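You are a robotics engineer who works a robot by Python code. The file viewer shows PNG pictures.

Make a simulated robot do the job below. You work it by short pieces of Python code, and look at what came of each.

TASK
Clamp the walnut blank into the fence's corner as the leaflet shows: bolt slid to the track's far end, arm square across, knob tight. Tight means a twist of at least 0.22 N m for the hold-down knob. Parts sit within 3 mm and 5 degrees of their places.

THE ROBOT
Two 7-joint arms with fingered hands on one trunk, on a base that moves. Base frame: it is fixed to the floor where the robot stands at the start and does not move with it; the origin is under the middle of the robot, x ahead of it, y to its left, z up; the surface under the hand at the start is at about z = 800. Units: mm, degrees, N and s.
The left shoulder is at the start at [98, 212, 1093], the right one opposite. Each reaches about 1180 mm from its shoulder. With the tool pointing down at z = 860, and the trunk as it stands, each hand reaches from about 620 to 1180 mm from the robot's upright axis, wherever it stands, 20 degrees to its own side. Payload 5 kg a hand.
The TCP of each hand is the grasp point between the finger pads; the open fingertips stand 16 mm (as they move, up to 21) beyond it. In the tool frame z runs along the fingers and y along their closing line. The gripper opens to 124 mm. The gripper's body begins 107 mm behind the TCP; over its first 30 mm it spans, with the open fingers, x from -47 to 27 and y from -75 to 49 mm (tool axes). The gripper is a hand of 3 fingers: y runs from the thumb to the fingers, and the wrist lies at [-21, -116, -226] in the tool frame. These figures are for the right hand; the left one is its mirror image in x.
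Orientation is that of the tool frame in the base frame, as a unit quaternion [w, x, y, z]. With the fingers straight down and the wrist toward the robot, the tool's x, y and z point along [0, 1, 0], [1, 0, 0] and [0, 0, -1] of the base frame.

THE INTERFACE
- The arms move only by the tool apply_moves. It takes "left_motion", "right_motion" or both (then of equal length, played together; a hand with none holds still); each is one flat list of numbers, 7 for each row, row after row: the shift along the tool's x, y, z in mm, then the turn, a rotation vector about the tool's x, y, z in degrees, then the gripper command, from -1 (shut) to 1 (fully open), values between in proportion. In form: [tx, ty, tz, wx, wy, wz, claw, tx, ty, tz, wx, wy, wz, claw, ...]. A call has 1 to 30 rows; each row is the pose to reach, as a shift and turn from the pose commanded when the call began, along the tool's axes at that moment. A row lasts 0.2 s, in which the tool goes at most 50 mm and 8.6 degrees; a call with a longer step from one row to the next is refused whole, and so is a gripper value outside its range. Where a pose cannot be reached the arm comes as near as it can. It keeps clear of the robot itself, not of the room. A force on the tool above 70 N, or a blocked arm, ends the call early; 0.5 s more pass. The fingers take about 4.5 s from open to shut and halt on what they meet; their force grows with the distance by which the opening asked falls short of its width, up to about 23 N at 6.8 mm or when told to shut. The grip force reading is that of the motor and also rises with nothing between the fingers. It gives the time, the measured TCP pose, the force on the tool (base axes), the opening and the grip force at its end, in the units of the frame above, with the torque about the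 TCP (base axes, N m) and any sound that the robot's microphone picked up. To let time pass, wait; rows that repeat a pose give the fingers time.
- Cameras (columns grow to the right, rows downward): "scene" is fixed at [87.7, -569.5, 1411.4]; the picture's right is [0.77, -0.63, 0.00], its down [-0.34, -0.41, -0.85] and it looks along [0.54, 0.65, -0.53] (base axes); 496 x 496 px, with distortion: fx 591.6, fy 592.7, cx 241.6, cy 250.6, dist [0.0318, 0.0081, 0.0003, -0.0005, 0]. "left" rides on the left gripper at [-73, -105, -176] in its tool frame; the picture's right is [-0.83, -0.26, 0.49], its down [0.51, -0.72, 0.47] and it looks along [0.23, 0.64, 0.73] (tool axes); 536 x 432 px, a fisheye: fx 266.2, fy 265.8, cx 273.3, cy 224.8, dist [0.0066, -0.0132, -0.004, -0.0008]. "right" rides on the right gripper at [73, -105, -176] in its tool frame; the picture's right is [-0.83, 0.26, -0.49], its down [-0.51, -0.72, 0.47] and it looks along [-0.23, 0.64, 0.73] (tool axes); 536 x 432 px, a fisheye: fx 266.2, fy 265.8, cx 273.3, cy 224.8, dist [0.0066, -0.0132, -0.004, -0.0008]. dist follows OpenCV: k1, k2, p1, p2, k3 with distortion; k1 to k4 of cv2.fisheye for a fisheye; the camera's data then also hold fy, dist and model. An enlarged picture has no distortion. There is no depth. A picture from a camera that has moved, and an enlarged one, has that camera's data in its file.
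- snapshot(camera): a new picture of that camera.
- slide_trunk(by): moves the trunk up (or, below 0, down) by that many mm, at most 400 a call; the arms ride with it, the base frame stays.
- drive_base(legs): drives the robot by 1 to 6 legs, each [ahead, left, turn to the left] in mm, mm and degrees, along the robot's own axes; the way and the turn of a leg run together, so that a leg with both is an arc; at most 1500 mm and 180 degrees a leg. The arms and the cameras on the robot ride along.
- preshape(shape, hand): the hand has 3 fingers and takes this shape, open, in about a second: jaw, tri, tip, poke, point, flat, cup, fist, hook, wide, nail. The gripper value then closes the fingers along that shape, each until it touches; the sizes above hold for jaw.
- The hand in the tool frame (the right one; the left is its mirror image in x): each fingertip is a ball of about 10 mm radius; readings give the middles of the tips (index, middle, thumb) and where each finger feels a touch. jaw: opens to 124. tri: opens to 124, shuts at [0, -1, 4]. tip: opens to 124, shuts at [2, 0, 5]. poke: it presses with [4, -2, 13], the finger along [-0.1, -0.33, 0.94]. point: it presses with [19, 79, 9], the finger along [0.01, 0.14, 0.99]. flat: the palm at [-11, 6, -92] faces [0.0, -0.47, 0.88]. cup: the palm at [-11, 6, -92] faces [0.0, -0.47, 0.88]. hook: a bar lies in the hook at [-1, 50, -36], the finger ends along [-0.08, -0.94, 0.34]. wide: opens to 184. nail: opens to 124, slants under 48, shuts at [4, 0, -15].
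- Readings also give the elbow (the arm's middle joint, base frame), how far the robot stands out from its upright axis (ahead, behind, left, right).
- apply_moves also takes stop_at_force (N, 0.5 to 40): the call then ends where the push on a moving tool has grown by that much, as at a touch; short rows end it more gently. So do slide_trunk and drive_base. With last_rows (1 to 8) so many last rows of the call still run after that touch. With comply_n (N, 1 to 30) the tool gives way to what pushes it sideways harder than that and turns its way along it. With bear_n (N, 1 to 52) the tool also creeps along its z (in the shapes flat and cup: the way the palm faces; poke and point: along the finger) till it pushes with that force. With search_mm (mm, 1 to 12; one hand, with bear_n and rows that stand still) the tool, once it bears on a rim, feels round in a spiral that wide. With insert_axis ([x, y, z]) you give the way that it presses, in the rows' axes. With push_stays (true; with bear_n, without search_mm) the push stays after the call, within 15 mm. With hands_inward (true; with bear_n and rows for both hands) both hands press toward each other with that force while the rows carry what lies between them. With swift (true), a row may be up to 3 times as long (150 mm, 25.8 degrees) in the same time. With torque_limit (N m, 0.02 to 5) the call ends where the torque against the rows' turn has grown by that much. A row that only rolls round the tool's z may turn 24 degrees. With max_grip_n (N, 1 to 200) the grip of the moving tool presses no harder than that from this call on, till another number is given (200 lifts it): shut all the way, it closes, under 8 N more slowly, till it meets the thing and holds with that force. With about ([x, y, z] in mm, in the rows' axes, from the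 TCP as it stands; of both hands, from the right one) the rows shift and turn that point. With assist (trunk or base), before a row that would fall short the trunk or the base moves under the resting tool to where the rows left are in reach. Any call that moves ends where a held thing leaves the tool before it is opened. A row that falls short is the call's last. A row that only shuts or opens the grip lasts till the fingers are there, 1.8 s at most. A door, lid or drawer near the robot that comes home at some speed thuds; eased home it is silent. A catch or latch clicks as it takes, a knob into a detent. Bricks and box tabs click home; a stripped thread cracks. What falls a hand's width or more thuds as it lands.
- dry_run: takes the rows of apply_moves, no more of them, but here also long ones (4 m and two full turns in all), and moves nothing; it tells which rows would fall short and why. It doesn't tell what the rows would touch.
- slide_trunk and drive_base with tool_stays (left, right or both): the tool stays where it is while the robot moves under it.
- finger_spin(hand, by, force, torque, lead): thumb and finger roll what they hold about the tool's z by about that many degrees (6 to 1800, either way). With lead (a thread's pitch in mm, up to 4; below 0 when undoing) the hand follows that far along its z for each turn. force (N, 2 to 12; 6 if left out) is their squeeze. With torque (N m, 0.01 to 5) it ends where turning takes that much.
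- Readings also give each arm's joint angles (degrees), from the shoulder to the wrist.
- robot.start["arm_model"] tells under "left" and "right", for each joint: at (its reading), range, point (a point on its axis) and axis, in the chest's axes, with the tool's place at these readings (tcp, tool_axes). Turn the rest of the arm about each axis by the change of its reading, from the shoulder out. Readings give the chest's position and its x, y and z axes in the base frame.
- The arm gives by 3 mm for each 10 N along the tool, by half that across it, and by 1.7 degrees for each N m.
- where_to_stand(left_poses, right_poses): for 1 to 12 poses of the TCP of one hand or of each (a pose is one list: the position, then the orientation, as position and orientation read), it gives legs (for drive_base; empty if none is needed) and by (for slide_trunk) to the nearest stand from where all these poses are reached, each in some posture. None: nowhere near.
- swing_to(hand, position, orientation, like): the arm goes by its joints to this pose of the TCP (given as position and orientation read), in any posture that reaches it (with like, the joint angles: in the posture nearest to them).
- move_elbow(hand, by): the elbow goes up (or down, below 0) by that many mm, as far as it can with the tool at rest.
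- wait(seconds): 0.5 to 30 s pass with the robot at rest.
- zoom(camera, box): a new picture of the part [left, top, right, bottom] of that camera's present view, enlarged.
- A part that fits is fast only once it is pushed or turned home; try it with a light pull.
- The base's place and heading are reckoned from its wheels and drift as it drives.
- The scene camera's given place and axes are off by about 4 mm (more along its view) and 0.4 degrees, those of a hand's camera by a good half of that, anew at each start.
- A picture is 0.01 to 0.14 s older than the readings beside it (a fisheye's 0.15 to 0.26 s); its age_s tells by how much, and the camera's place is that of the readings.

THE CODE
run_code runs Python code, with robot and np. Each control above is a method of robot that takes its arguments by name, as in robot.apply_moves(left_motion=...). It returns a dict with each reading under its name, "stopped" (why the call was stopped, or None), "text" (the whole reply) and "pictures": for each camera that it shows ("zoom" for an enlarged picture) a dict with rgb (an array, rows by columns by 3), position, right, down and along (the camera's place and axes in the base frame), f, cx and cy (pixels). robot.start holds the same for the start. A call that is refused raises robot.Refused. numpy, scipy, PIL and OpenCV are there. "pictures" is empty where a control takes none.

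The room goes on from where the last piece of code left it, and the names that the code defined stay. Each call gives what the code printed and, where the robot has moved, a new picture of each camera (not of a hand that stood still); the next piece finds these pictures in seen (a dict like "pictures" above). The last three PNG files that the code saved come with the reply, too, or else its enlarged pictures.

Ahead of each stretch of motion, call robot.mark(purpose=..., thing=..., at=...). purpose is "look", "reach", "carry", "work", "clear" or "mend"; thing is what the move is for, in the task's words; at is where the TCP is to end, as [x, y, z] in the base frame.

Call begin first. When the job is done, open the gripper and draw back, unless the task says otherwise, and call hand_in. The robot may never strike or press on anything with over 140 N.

Request:
begin()

```text
The code runs in /workdir/runs/start0.
time_s: 0.0
left_position: [643.4, 258.9, 1087.0]
left_orientation: [0.0, 0.707, 0.707, 0.0]
left_force: [0.4, 0.3, -0.7]
left_torque: [0.01, 0.0, 0.02]
left_opening: 123.5
left_grip_force: 0.1
left_shape: jaw
left_fingertips: [[-8.8, 71.2, 3.8], [16.1, 70.5, 4.7], [0.0, -71.8, 2.1]]
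left_joint angles: [103.3, 50.5, -28.2, 125.3, 65.8, -115.2, 49.8]
left_elbow: [402.7, 568.6, 999.3]
right_position: [608.7, -331.6, 1097.5]
right_orientation: [0.0, 0.707, 0.707, 0.0]
right_force: [-0.2, 0.1, -0.2]
right_torque: [0.01, 0.0, -0.01]
right_opening: 123.8
right_grip_force: 0.1
right_shape: jaw
right_fingertips: [[8.9, 71.1, 3.4], [-15.7, 72.4, 5.0], [-0.5, -71.5, 2.1]]
right_joint angles: [101.3, 63.7, -24.9, 126.6, -105.5, 108.3, -133.9]
right_elbow: [316.3, -635.9, 1026.4]
trunk travel left (down, up): [-282.0, 282.0]
robot x, y, heading: [1.6, -0.1, -0.6]
stands out: [739.0, 296.0, 666.0, 730.0]
chest position: [81.8, -0.4, 1104.3]
chest axes: [[0.8107, 0.0, -0.5855], [0.0, 1.0, 0.0], [0.5855, 0.0, 0.8107]]
at 0 s; pictures: scene, right, left
```

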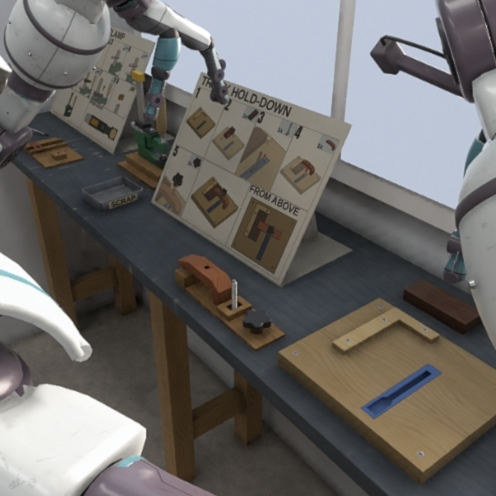

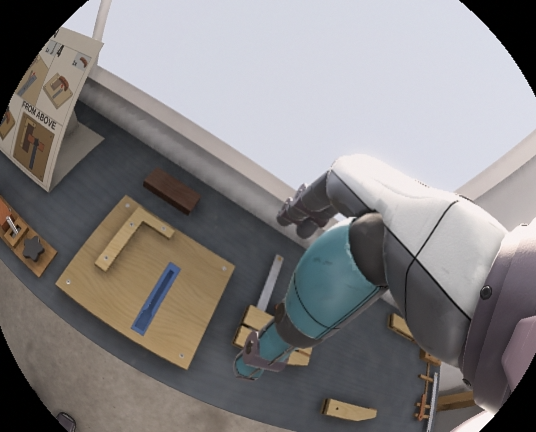

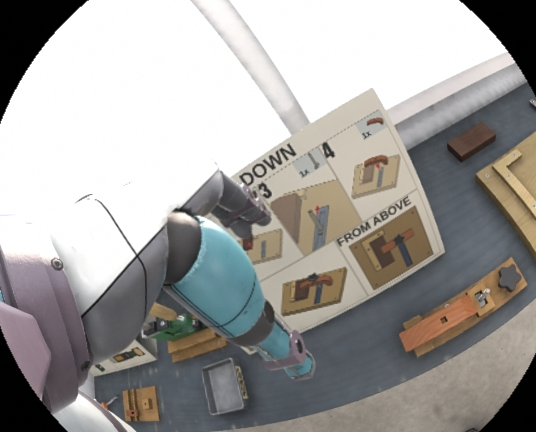

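```python
from PIL import Image
import cv2
def save(p,name,s=1):
    im=Image.fromarray(p['rgb'])
    if s!=1: im=im.resize((int(im.width*s),int(im.height*s)),Image.LANCZOS)
    im.save(name)
r=robot.zoom(camera='scene',box=[140,65,360,285]); print(r['text']); z=r['pictures']['zoom']; print({k:(v if k!='rgb' else v.shape) for k,v in z.items()}); save(z,'a.png',2)
r=robot.zoom(camera='left',box=[230,90,460,320]); z=r['pictures']['zoom']; save(z,'b.png',2)
print({k:(v if k!='rgb' else v.shape) for k,v in z.items()})
print(robot.start.keys())
print(robot.start['arm_model'])
```

```text
2.26 times; it has an f, cx and cy of its own
{'position': array([  87.7, -569.5, 1411.4]), 'right': array([ 0.7726, -0.6349,  0.    ]), 'down': array([-0.3372, -0.4104, -0.8473]), 'along': array([ 0.5379,  0.6546, -0.5312]), 'f': 1335.5, 'cx': 228.9, 'cy': 417.6, 'age_s': 0.081, 'rgb': (496, 496, 3)}
{'position': array([ 539.2,  187.1, 1261.6]), 'right': array([-0.2622, -0.8303, -0.4918]), 'down': array([-0.7212,  0.5072, -0.4717]), 'along': array([ 0.6411,  0.2311, -0.7319]), 'f': 465.4, 'cx': 86.5, 'cy': 322.6, 'age_s': 0.192, 'rgb': (536, 536, 3)}
dict_keys(['stopped', 'text', 'time_s', 'left_position', 'left_orientation', 'left_force', 'left_torque', 'left_opening', 'left_grip_force', 'left_shape', 'left_fingertips', 'left_joint angles', 'left_elbow', 'right_position', 'right_orientation', 'right_force', 'right_torque', 'right_opening', 'right_grip_force', 'right_shape', 'right_fingertips', 'right_joint angles', 'right_elbow', 'trunk travel left (down, up)', 'robot x, y, heading', 'stands out', 'chest position', 'chest axes', 'pictures', 'arm_model'])
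{'left': {'at': [103.3, 50.47, -28.21, 125.3, 65.79, -115.17, 49.79], 'range': [[-66.0, 170.0], [-23.0, 147.0], [-147.0, 147.0], [2.0, 144.0], [-164.0, 164.0], [-115.0, 115.0], [-172.0, 172.0]], 'point': [[20.0, 127.9, 0.0], [20.0, 211.7, 0.0], [108.9, 322.4, 21.0], [321.8, 569.9, 103.9], [310.1, 488.6, 224.3], [239.8, 281.0, 429.6], [292.4, 281.0, 413.4]], 'axis': [[0.0, -1.0, 0.0], [-0.23, 0.0, 0.9732], [-0.6194, -0.7713, -0.1464], [0.7702, -0.5609, -0.3036], [0.2339, 0.6912, -0.6837], [-0.2254, -0.6455, -0.7297], [-0.9555, 0.0, 0.2951]], 'slides': [False, False, False, False, False, False, False], 'tcp': [465.7, 259.7, 314.6], 'tool_axes': [[0.0, 1.0, 0.0], [0.8107, 0.0, 0.5855], [0.5855, 0.0, -0.8107]]}, 'right': {'at': [101.35, 63.66, -24.93, 126.56, -105.5, 108.26, -133.94], 'range': [[-66.0, 170.0], [-23.0, 147.0], [-147.0, 147.0], [2.0, 144.0], [-164.0, 164.0], [-115.0, 115.0], [-172.0, 172.0]], 'point': [[20.0, -128.0, 0.0], [20.0, -211.7, 0.0], [82.4, -340.4, 12.5], [235.0, -633.8, 76.4], [236.8, -559.0, 201.5], [205.3, -353.6, 418.3], [257.9, -353.6, 402.1]], 'axis': [[0.0, -1.0, 0.0], [0.1968, 0.0, -0.9805], [0.435, -0.8962, 0.0873], [-0.8797, -0.4023, 0.2534], [-0.1049, 0.684, 0.7219], [-0.2119, 0.6939, -0.6882], [0.9556, -0.0005, -0.2947]], 'slides': [False, False, False, False, False, False, False], 'tcp': [431.3, -332.3, 303.3], 'tool_axes': [[0.0005, 1.0, -0.0002], [0.8104, -0.0003, 0.5858], [0.5858, -0.0004, -0.8104]]}}
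at 0 s; pictures: a.png, b.png
```

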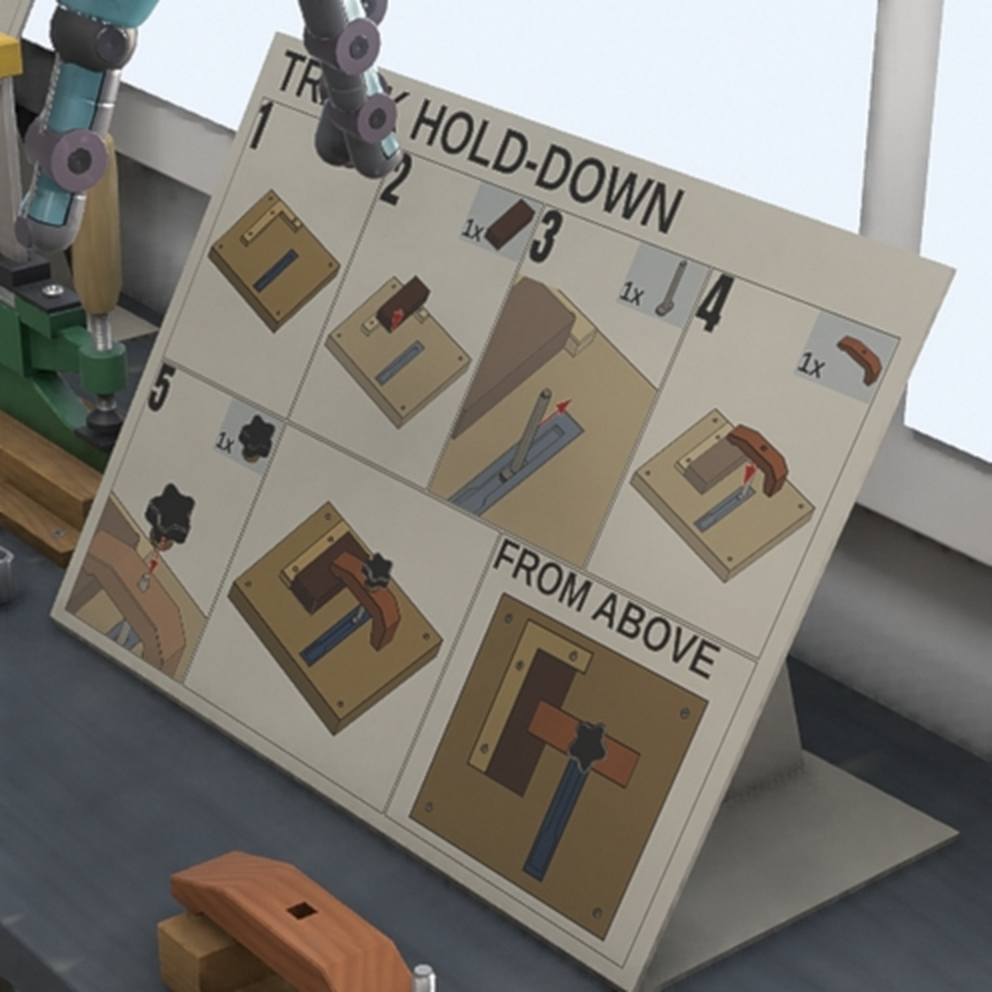

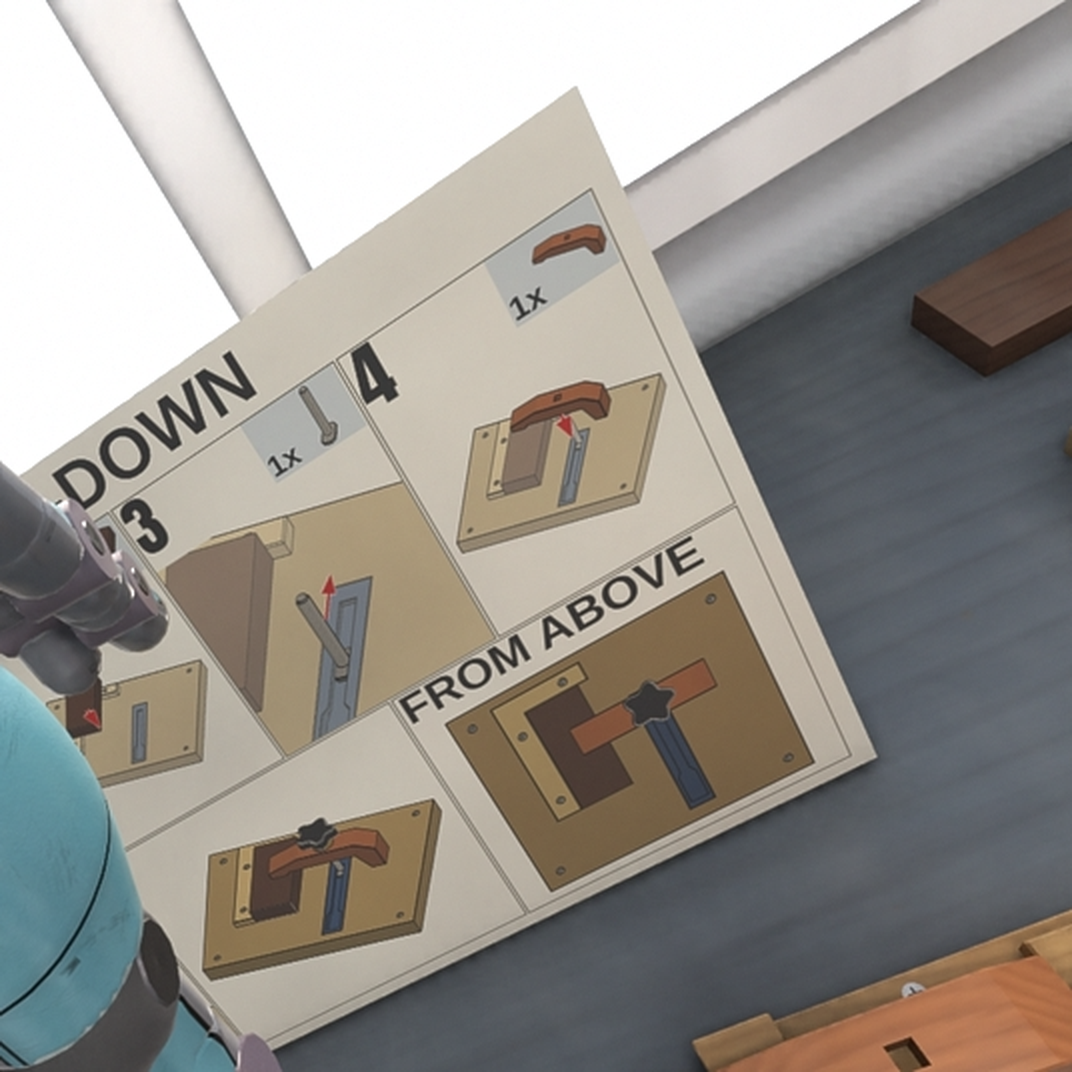

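```python
def zm(cam,box,name=None,s=2):
    r=robot.zoom(camera=cam,box=[int(b) for b in box]); z=r['pictures']['zoom']
    if name: save(z,name,s)
    return z
zm('left',[280,255,352,327],'a.png')
zm('left',[345,200,440,295],'b.png')
zm('scene',[180,165,250,235],'c.png')
```

```text
at 0 s; pictures: a.png, b.png, c.png
```

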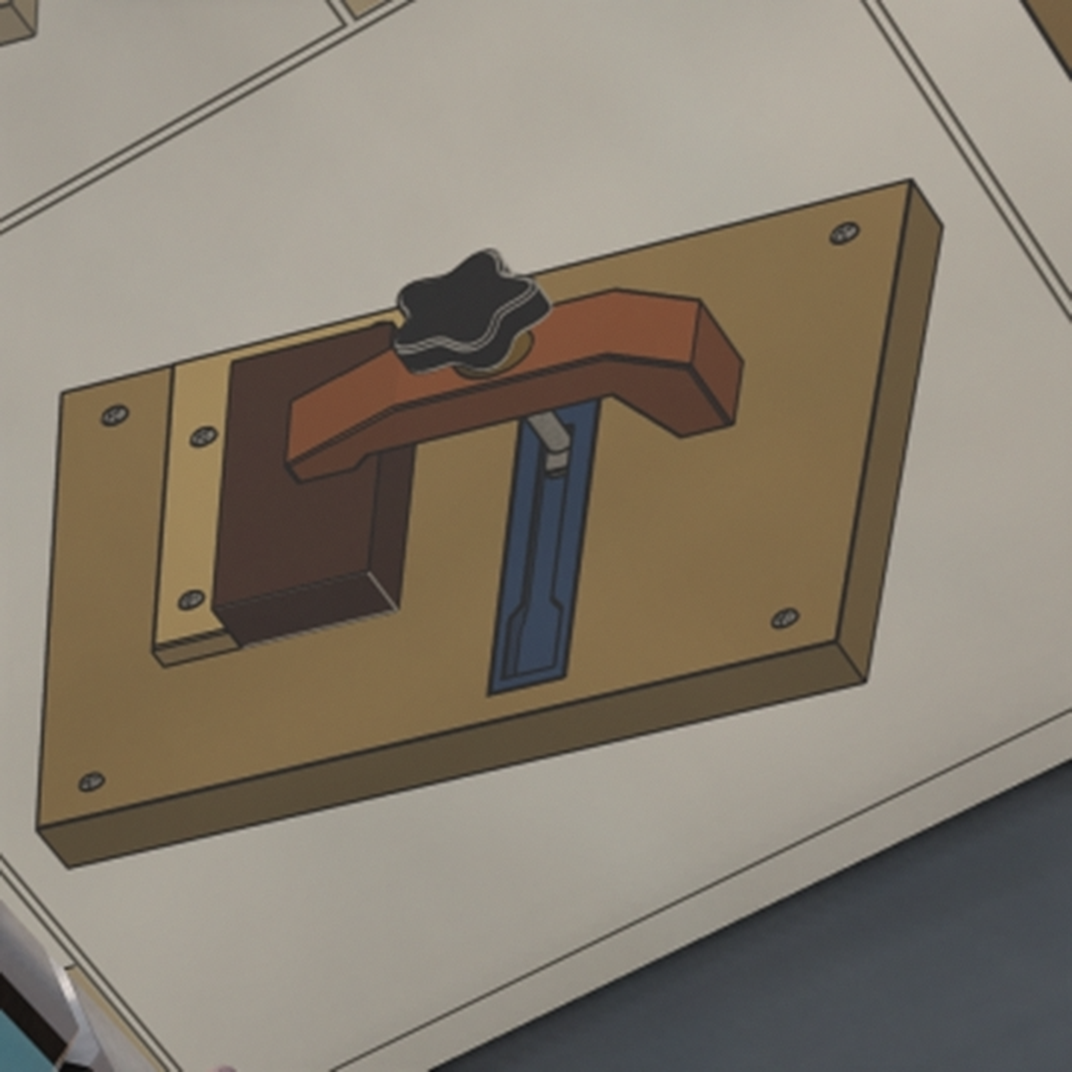

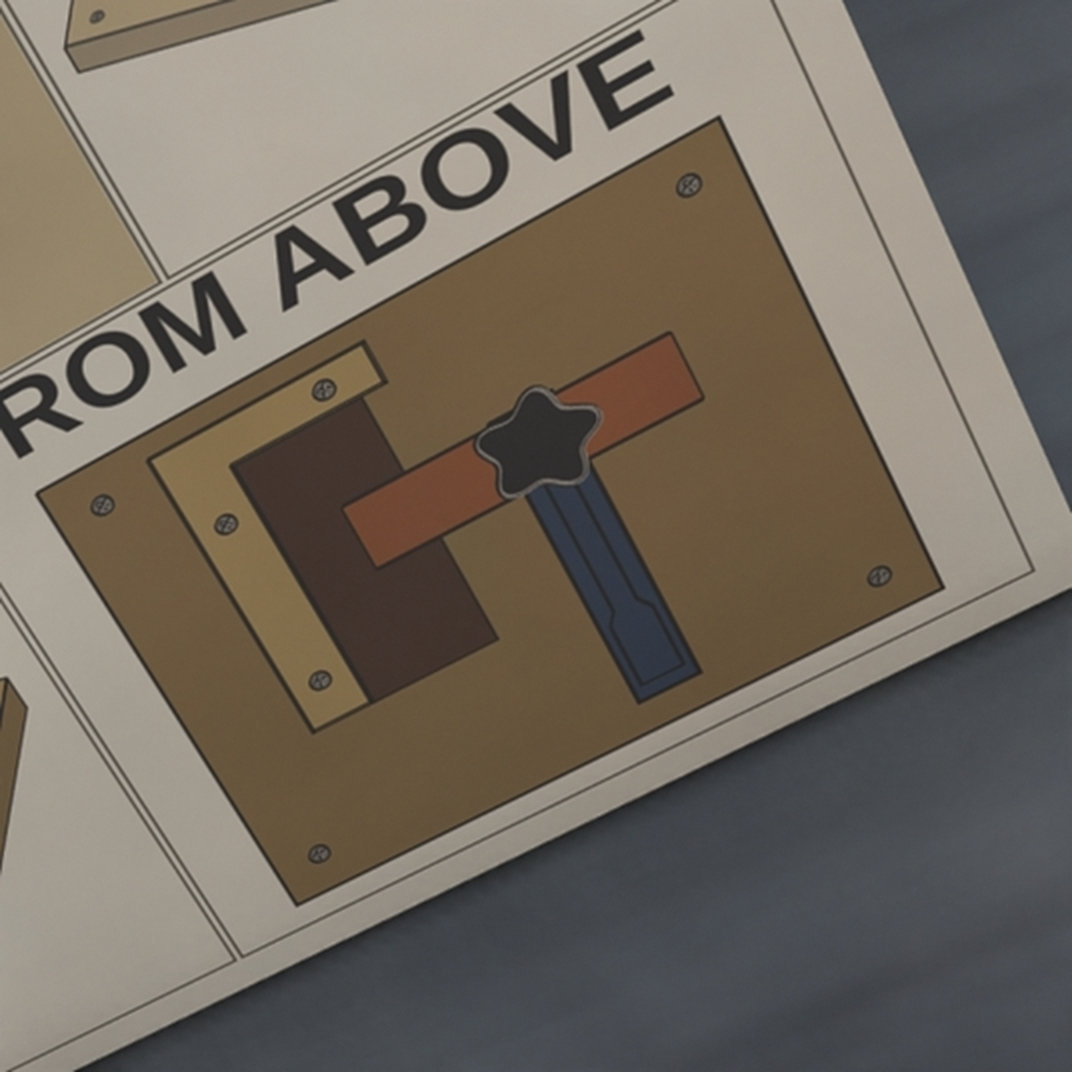

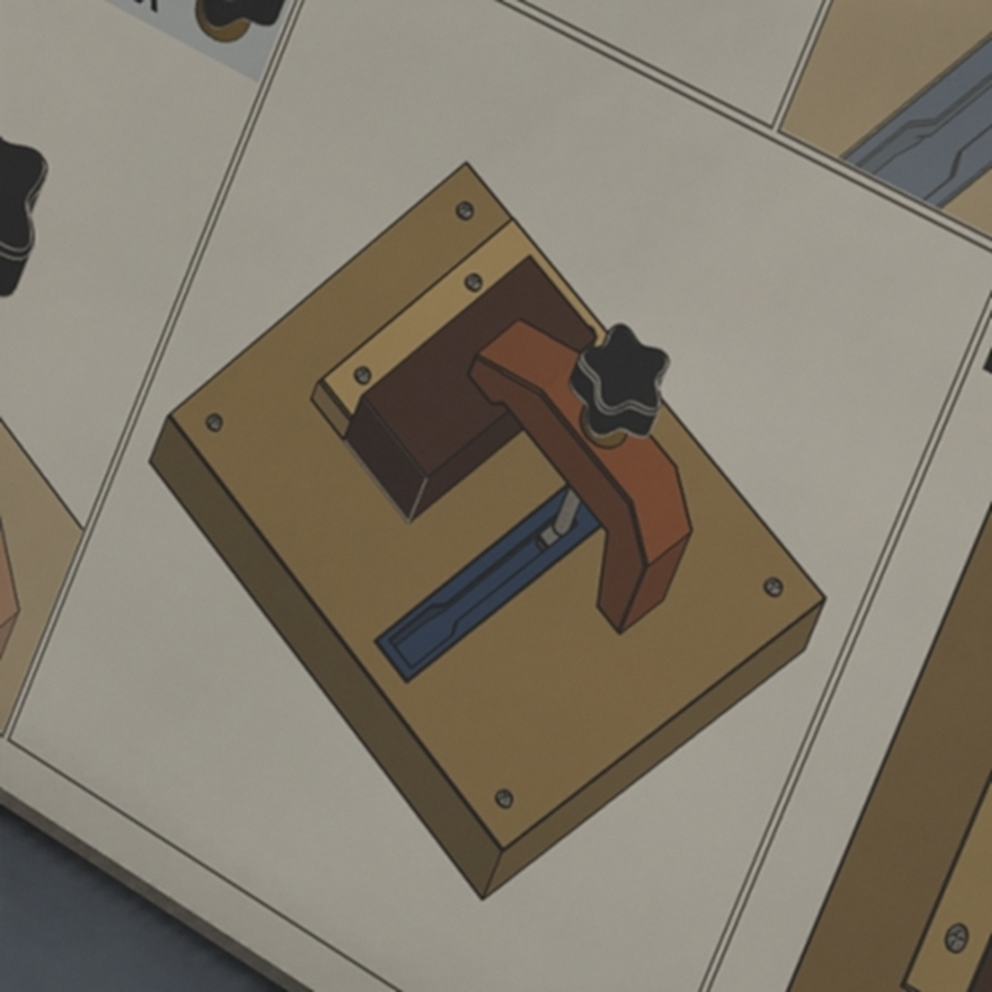

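```python
Zs_tray=zm('scene',[168,240,293,365],'a.png')
Zl_tray=zm('left',[395,235,535,375],'b.png')
Zs_board=zm('scene',[272,265,496,489],'c.png')
```

```text
at 0 s; pictures: a.png, b.png, c.png
```

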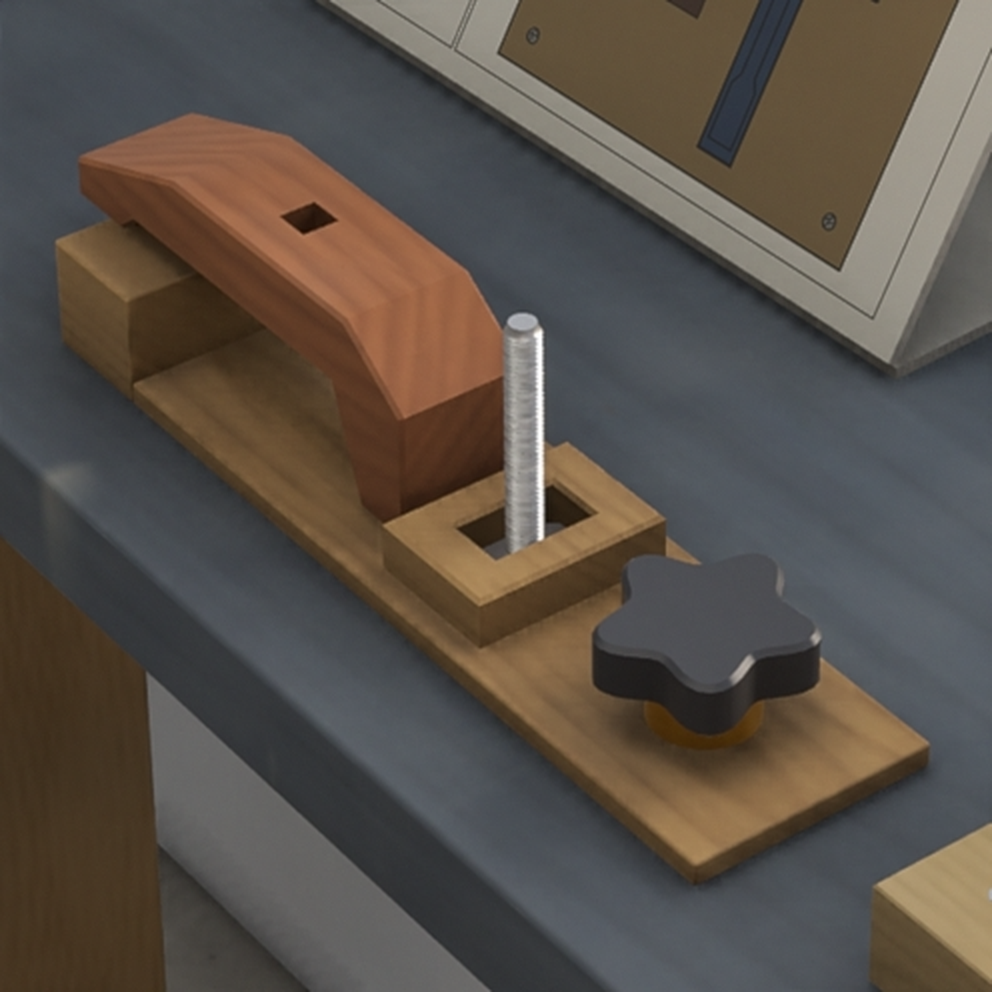

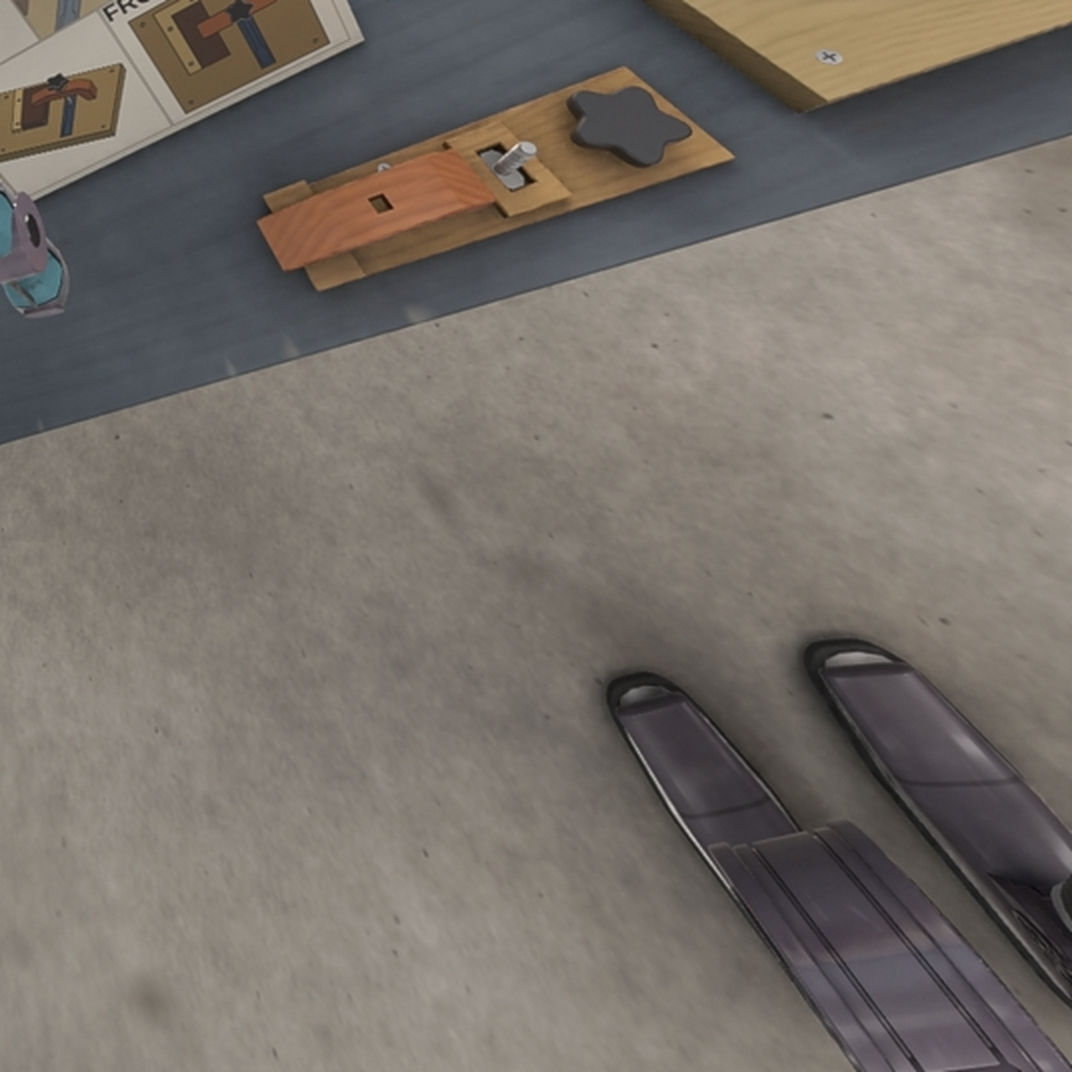

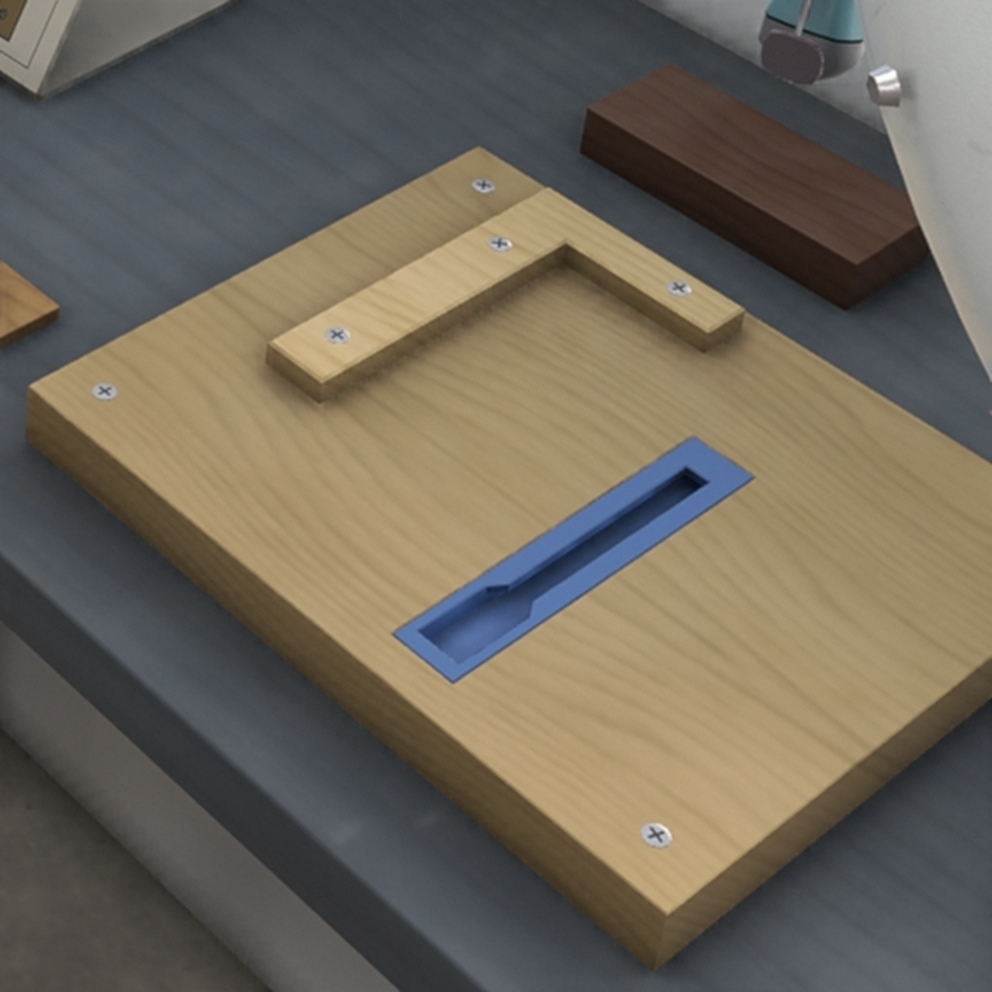

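```python
Zr_board=zm('right',[50,165,250,365],'a.png')
Zr_tray=zm('right',[0,200,80,280],'b.png')
Zl_tray2=zm('left',[460,255,530,325],'c.png')
for z in (Zr_board,Zr_tray,Zl_tray2,Zl_tray): print({k:(v if k!='rgb' else v.shape) for k,v in z.items()})
for k,z in robot.start['pictures'].items(): print(k,{k:(v if k!='rgb' else v.shape) for k,v in z.items()})
```

```text
{'position': array([ 505. , -259.7, 1273.1]), 'right': array([ 0.2621, -0.8297,  0.4929]), 'down': array([-0.7196, -0.5083, -0.473 ]), 'along': array([ 0.643 , -0.2307, -0.7303]), 'f': 433.3, 'cx': 574.1, 'cy': 154.2, 'age_s': 0.237, 'rgb': (536, 536, 3)}
{'position': array([ 505. , -259.7, 1273.1]), 'right': array([ 0.2621, -0.8297,  0.4929]), 'down': array([-0.7196, -0.5083, -0.473 ]), 'along': array([ 0.643 , -0.2307, -0.7303]), 'f': 609.0, 'cx': 1077.8, 'cy': 206.5, 'age_s': 0.237, 'rgb': (536, 536, 3)}
{'position': array([ 539.2,  187.1, 1261.6]), 'right': array([-0.2622, -0.8303, -0.4918]), 'down': array([-0.7212,  0.5072, -0.4717]), 'along': array([ 0.6411,  0.2311, -0.7319]), 'f': 687.7, 'cx': -584.6, 'cy': 1.5, 'age_s': 0.192, 'rgb': (536, 536, 3)}
{'position': array([ 539.2,  187.1, 1261.6]), 'right': array([-0.2622, -0.8303, -0.4918]), 'down': array([-0.7212,  0.5072, -0.4717]), 'along': array([ 0.6411,  0.2311, -0.7319]), 'f': 254.8, 'cx': -10.7, 'cy': -10.7, 'age_s': 0.192, 'rgb': (536, 536, 3)}
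scene {'position': array([  87.7, -569.5, 1411.4]), 'right': array([ 0.7726, -0.6349,  0.    ]), 'down': array([-0.3372, -0.4104, -0.8473]), 'along': array([ 0.5379,  0.6546, -0.5312]), 'f': 591.6, 'cx': 241.6, 'cy': 250.6, 'fy': 592.7, 'dist': array([ 0.0318,  0.0081,  0.0003, -0.0005,  0.    ]), 'model': 'radial', 'age_s': 0.081, 'rgb': (496, 496, 3)}
right {'position': array([ 505. , -259.7, 1273.1]), 'right': array([ 0.2621, -0.8297,  0.4929]), 'down': array([-0.7196, -0.5083, -0.473 ]), 'along': array([ 0.643 , -0.2307, -0.7303]), 'f': 266.2, 'cx': 273.3, 'cy': 224.8, 'fy': 265.8, 'dist': array([ 0.0066, -0.0132, -0.004 , -0.0008]), 'model': 'fisheye', 'age_s': 0.237, 'rgb': (432, 536, 3)}
left {'position': array([ 539.2,  187.1, 1261.6]), 'right': array([-0.2622, -0.8303, -0.4918]), 'down': array([-0.7212,  0.5072, -0.4717]), 'along': array([ 0.6411,  0.2311, -0.7319]), 'f': 266.2, 'cx': 273.3, 'cy': 224.8, 'fy': 265.8, 'dist': array([ 0.0066, -0.0132, -0.004 , -0.0008]), 'model': 'fisheye', 'age_s': 0.192, 'rgb': (432, 536, 3)}
at 0 s; pictures: a.png, b.png, c.png
```

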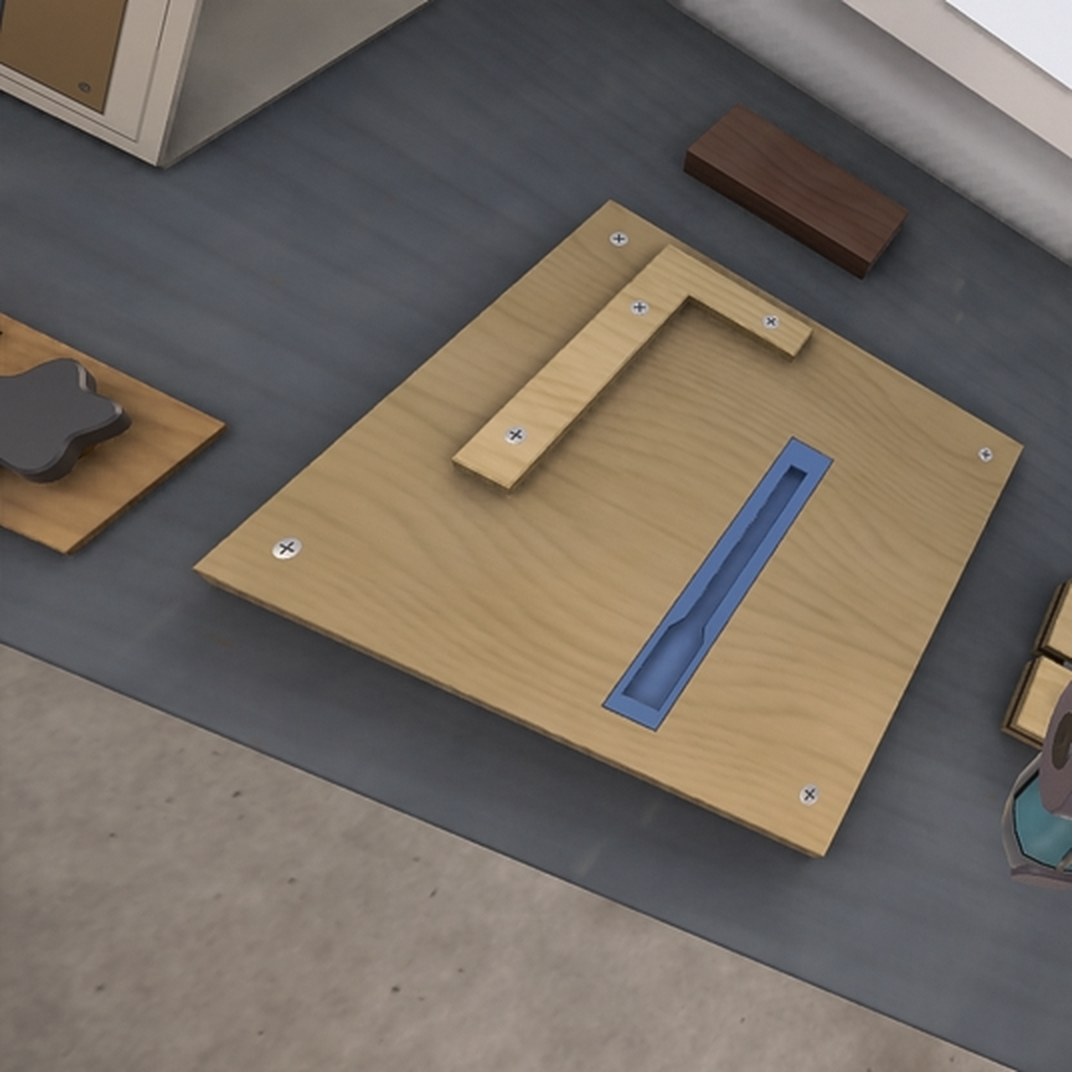

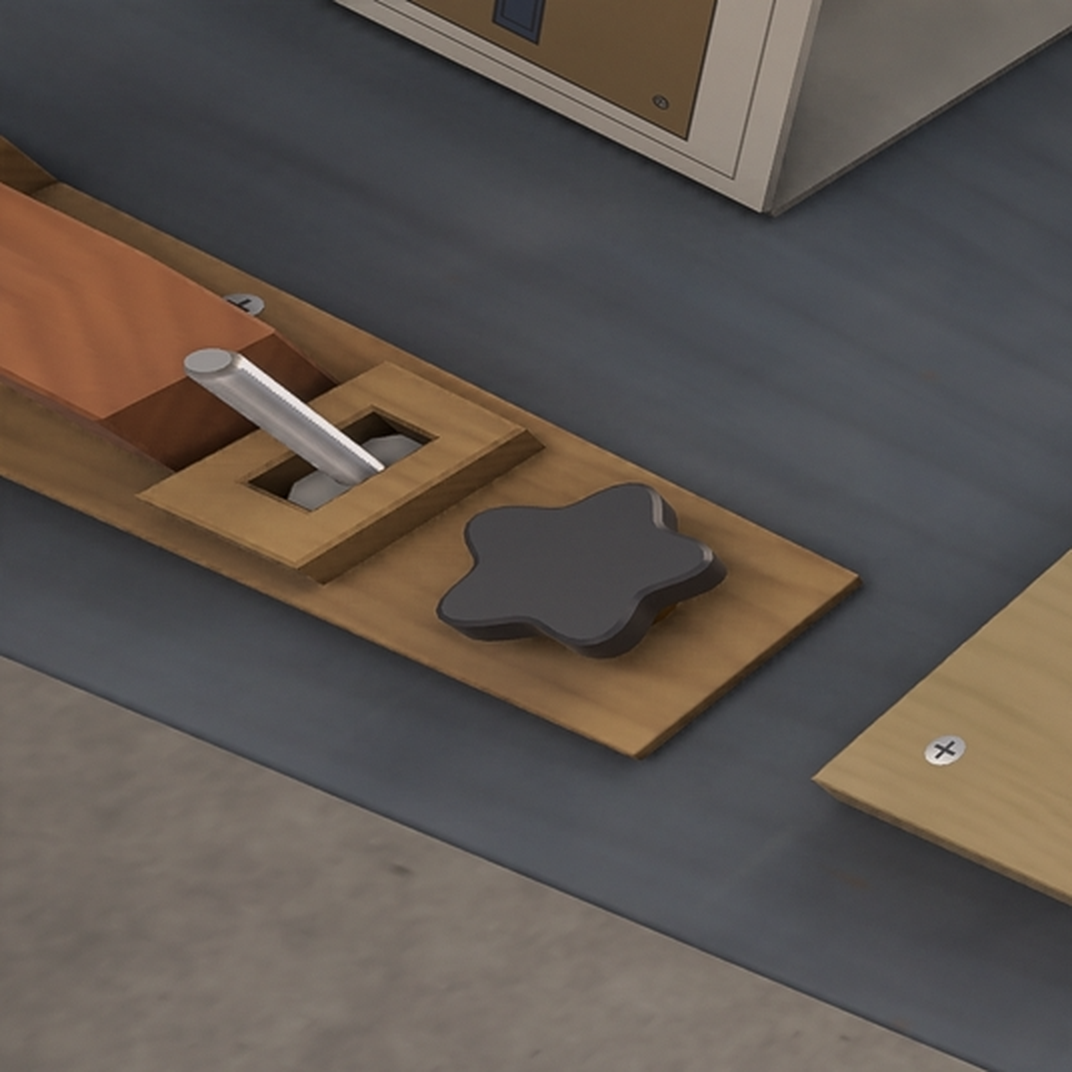

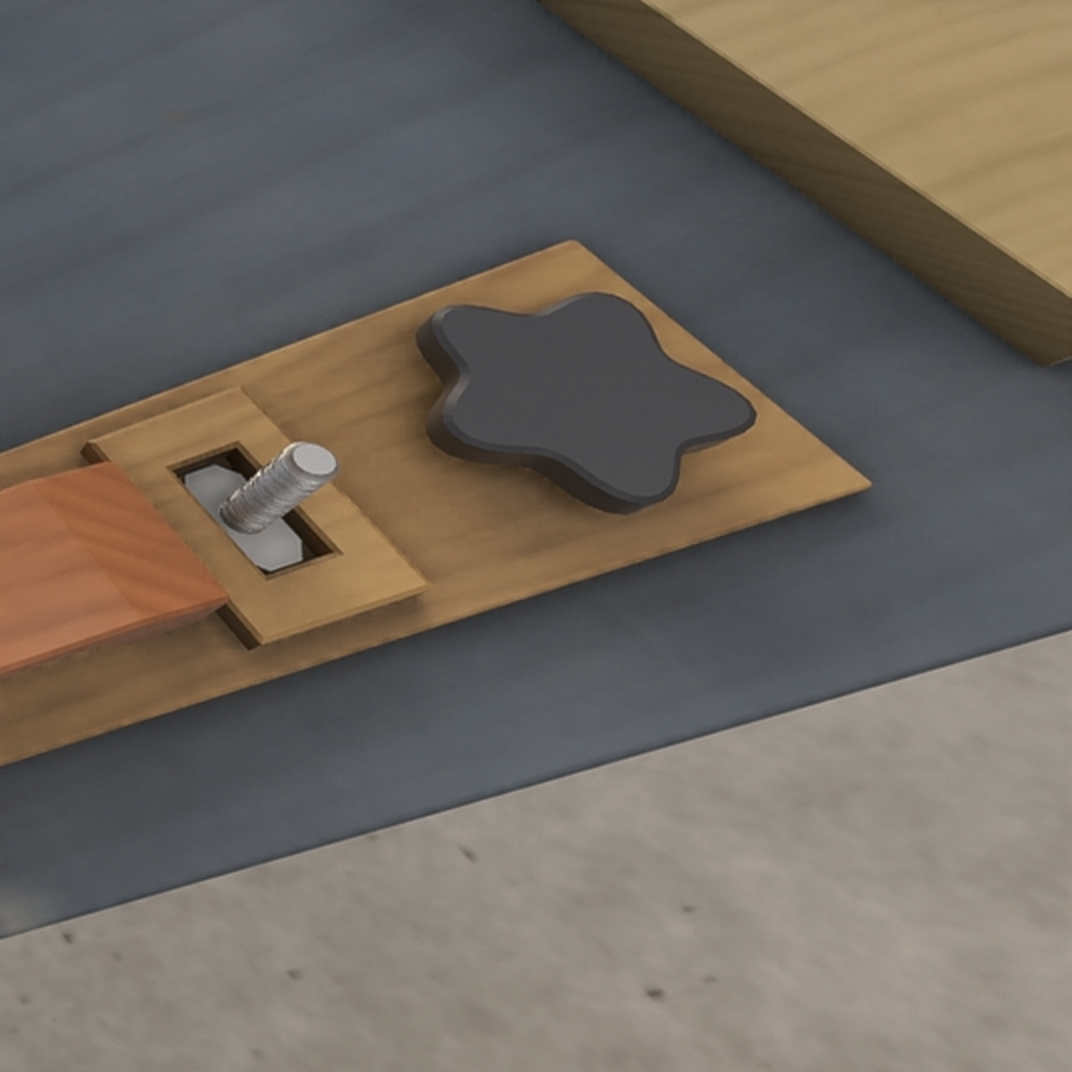

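```python
from scipy.spatial.transform import Rotation as Rot
from scipy.optimize import least_squares
np.set_printoptions(precision=2,suppress=True,linewidth=160)
def ray(z,uv,s=2):
    u=(uv[0]+.5)/s-.5; v=(uv[1]+.5)/s-.5
    d=np.array(z['along'])+np.array(z['right'])*(u-z['cx'])/z['f']+np.array(z['down'])*(v-z['cy'])/z['f']
    return np.array(z['position'],float),d/np.linalg.norm(d)
def onz(z,uv,h,s=2):
    o,d=ray(z,uv,s); return o+d*(h-o[2])/d[2]
def tri(obs,s=2):
    A=np.zeros((3,3));b=np.zeros(3);rs=[ray(z,uv,s) for z,uv in obs]
    for o,d in rs:
        M=np.eye(3)-np.outer(d,d);A+=M;b+=M@o
    p=np.linalg.solve(A,b)
    return p,np.array([np.linalg.norm(np.cross(p-o,d)) for o,d in rs])
def proj(z,P,s=2):
    P=np.asarray(P,float)-z['position']
    x=P@z['right'];y=P@z['down'];w=P@z['along']
    return np.stack([(x/w*z['f']+z['cx']+.5)*s-.5,(y/w*z['f']+z['cy']+.5)*s-.5],-1)
F={
'scr_nl':[(Zs_board,(104,390)),(Zr_board,(286,548)),(Zr_tray,(944,749)),(Zl_tray,(829,57))],
'scr_fl':[(Zs_board,(483,185)),(Zr_board,(618,239))],
'scr_nr':[(Zs_board,(655,834)),(Zr_board,(809,794))],
'f1':[(Zs_board,(337,335)),(Zr_board,(515,435))],
'f2':[(Zs_board,(499,243)),(Zr_board,(639,307))],
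'f3':[(Zs_board,(679,287)),(Zr_board,(770,321))],
'fcorner':[(Zs_board,(566,243)),(Zr_board,(689,295))],
't_nl':[(Zs_board,(393,634)),(Zr_board,(603,706))],
't_nr':[(Zs_board,(453,683)),(Zr_board,(657,730))],
't_fr':[(Zs_board,(754,477)),(Zr_board,(833,460))],
't_fl':[(Zs_board,(694,435)),(Zr_board,(792,436))],
'b_nl':[(Zs_board,(587,109)),(Zr_board,(686,150))],
'b_fl':[(Zs_board,(668,64)),(Zr_board,(737,104))],
'b_nr':[(Zs_board,(857,265)),(Zr_board,(868,263))],
'bolt_top':[(Zs_tray,(522,321)),(Zr_tray,(209,361)),(Zl_tray2,(315,460))],
'tray_nr':[(Zs_tray,(696,866)),(Zr_tray,(634,754)),(Zl_tray2,(871,485))],
'tray_fr':[(Zs_tray,(929,746)),(Zr_tray,(858,577)),(Zl_tray2,(572,240))],
'pk_nl':[(Zs_tray,(456,527)),(Zr_tray,(246,482)),(Zl_tray2,(268,576))],
'pk_fr':[(Zs_tray,(597,513)),(Zr_tray,(439,438)),(Zl_tray2,(238,442))],
'pk_fl':[(Zs_tray,(554,484)),(Zr_tray,(372,410)),(Zl_tray2,(168,468))],
'pk_nr':[(Zs_tray,(497,561)),(Zr_tray,(310,512)),(Zl_tray2,(342,552))],
}
for k,o in F.items(): print(k,*tri(o))
```

```text
scr_nl [ 566.71 -107.28  819.17] [2.57 0.4  0.42 2.25]
scr_fl [ 752.57 -115.64  819.68] [1.54 1.54]
scr_nr [ 558.7  -333.75  819.93] [2.01 2.01]
f1 [ 638.29 -145.65  830.25] [1.6 1.6]
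f2 [ 719.37 -148.44  829.68] [1.52 1.52]
f3 [ 747.99 -202.84  829.28] [1.82 1.82]
fcorner [ 739.06 -162.45  828.23] [1.49 1.49]
t_nl [ 559.47 -239.85  819.73] [1.71 1.71]
t_nr [ 558.89 -263.46  819.29] [1.55 1.55]
t_fr [ 699.43 -268.77  818.94] [1.71 1.71]
t_fl [ 701.05 -244.66  818.76] [1.89 1.89]
b_nl [ 827.38 -106.18  814.34] [1.48 1.48]
b_fl [ 876.28 -108.1   814.79] [1.35 1.35]
b_nr [ 822.79 -226.69  814.85] [2.15 2.15]
bolt_top [574.67  46.39 862.29] [2.1  0.41 2.22]
tray_nr [541.31 -47.76 799.42] [2.44 0.79 2.38]
tray_fr [600.89 -50.1  798.96] [2.38 0.73 2.16]
pk_nl [562.23  53.6  811.89] [2.14 0.79 2.3 ]
pk_fr [587.73  38.05 812.13] [2.06 0.71 2.28]
pk_fl [588.    53.12 811.18] [2.33 0.92 2.01]
pk_nr [561.48  38.97 812.29] [2.2  1.   2.27]
at 0 s; pictures: none, as the robot has not moved
```

```python
Zs_blank=zm('scene',[396,262,486,352],'a.png')
Zs_track=zm('scene',[358,348,444,434],'b.png')
Zl_arm=zm('left',[398,280,480,362],'c.png')
```

```text
at 0 s; pictures: a.png, b.png, c.png
```

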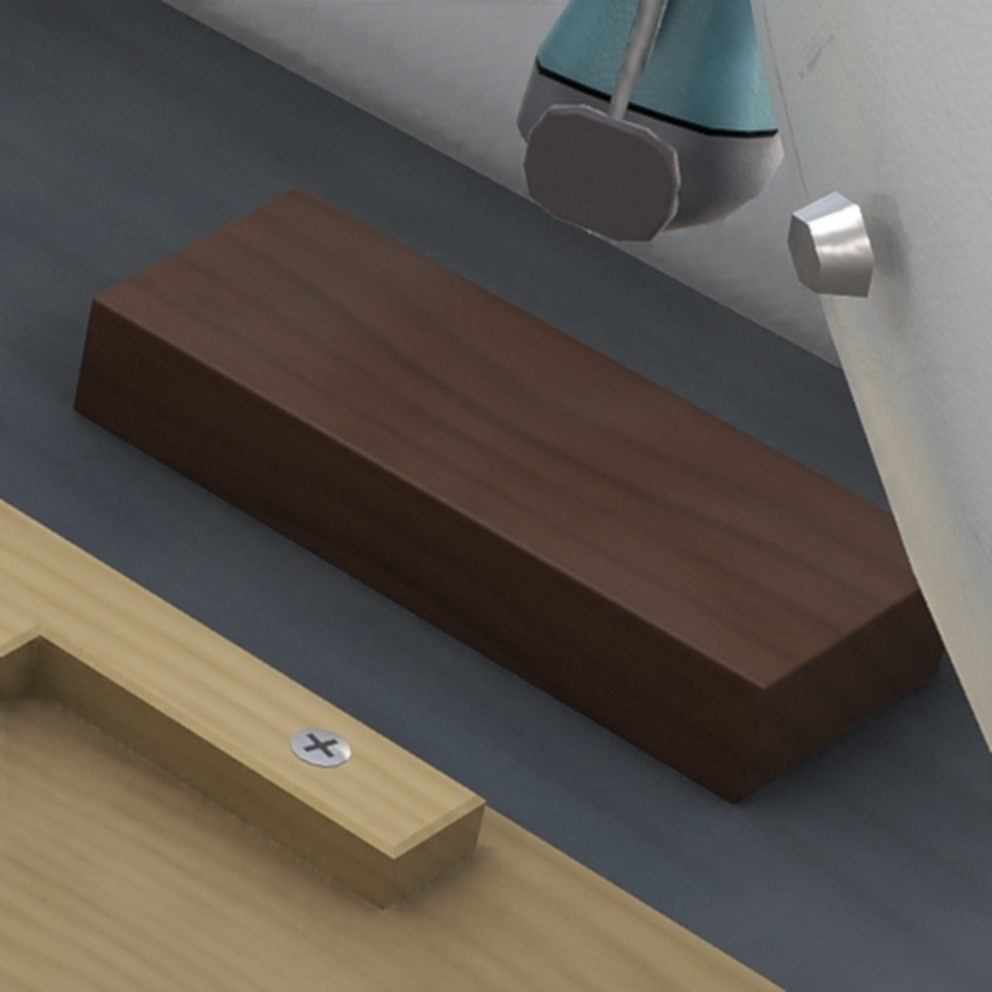

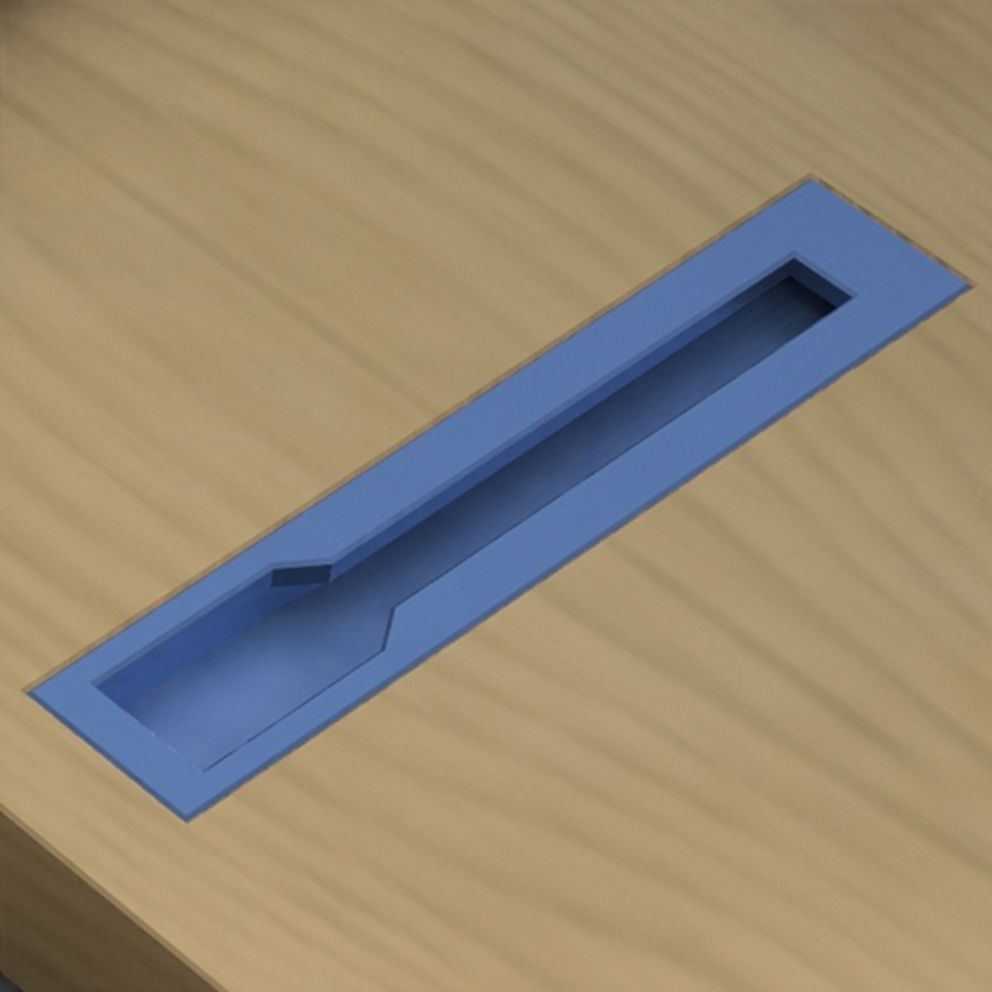

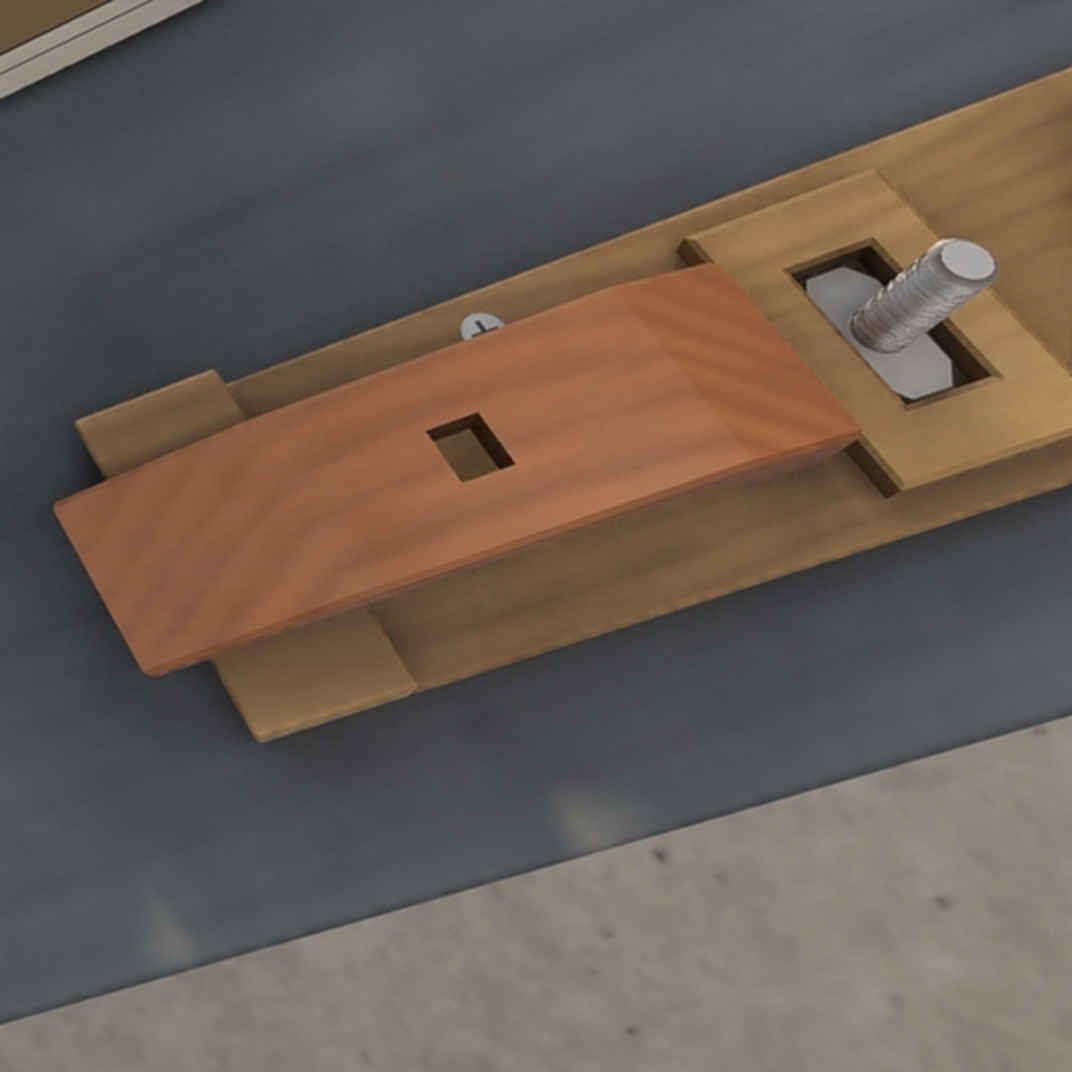

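```python
Zr_blank=zm('right',[135,155,207,227],'a.png')
Zr_track=zm('right',[115,258,195,338],'b.png')
Zl_blank=zm('left',[440,112,530,202],'c.png')
```

```text
at 0 s; pictures: a.png, b.png, c.png
```

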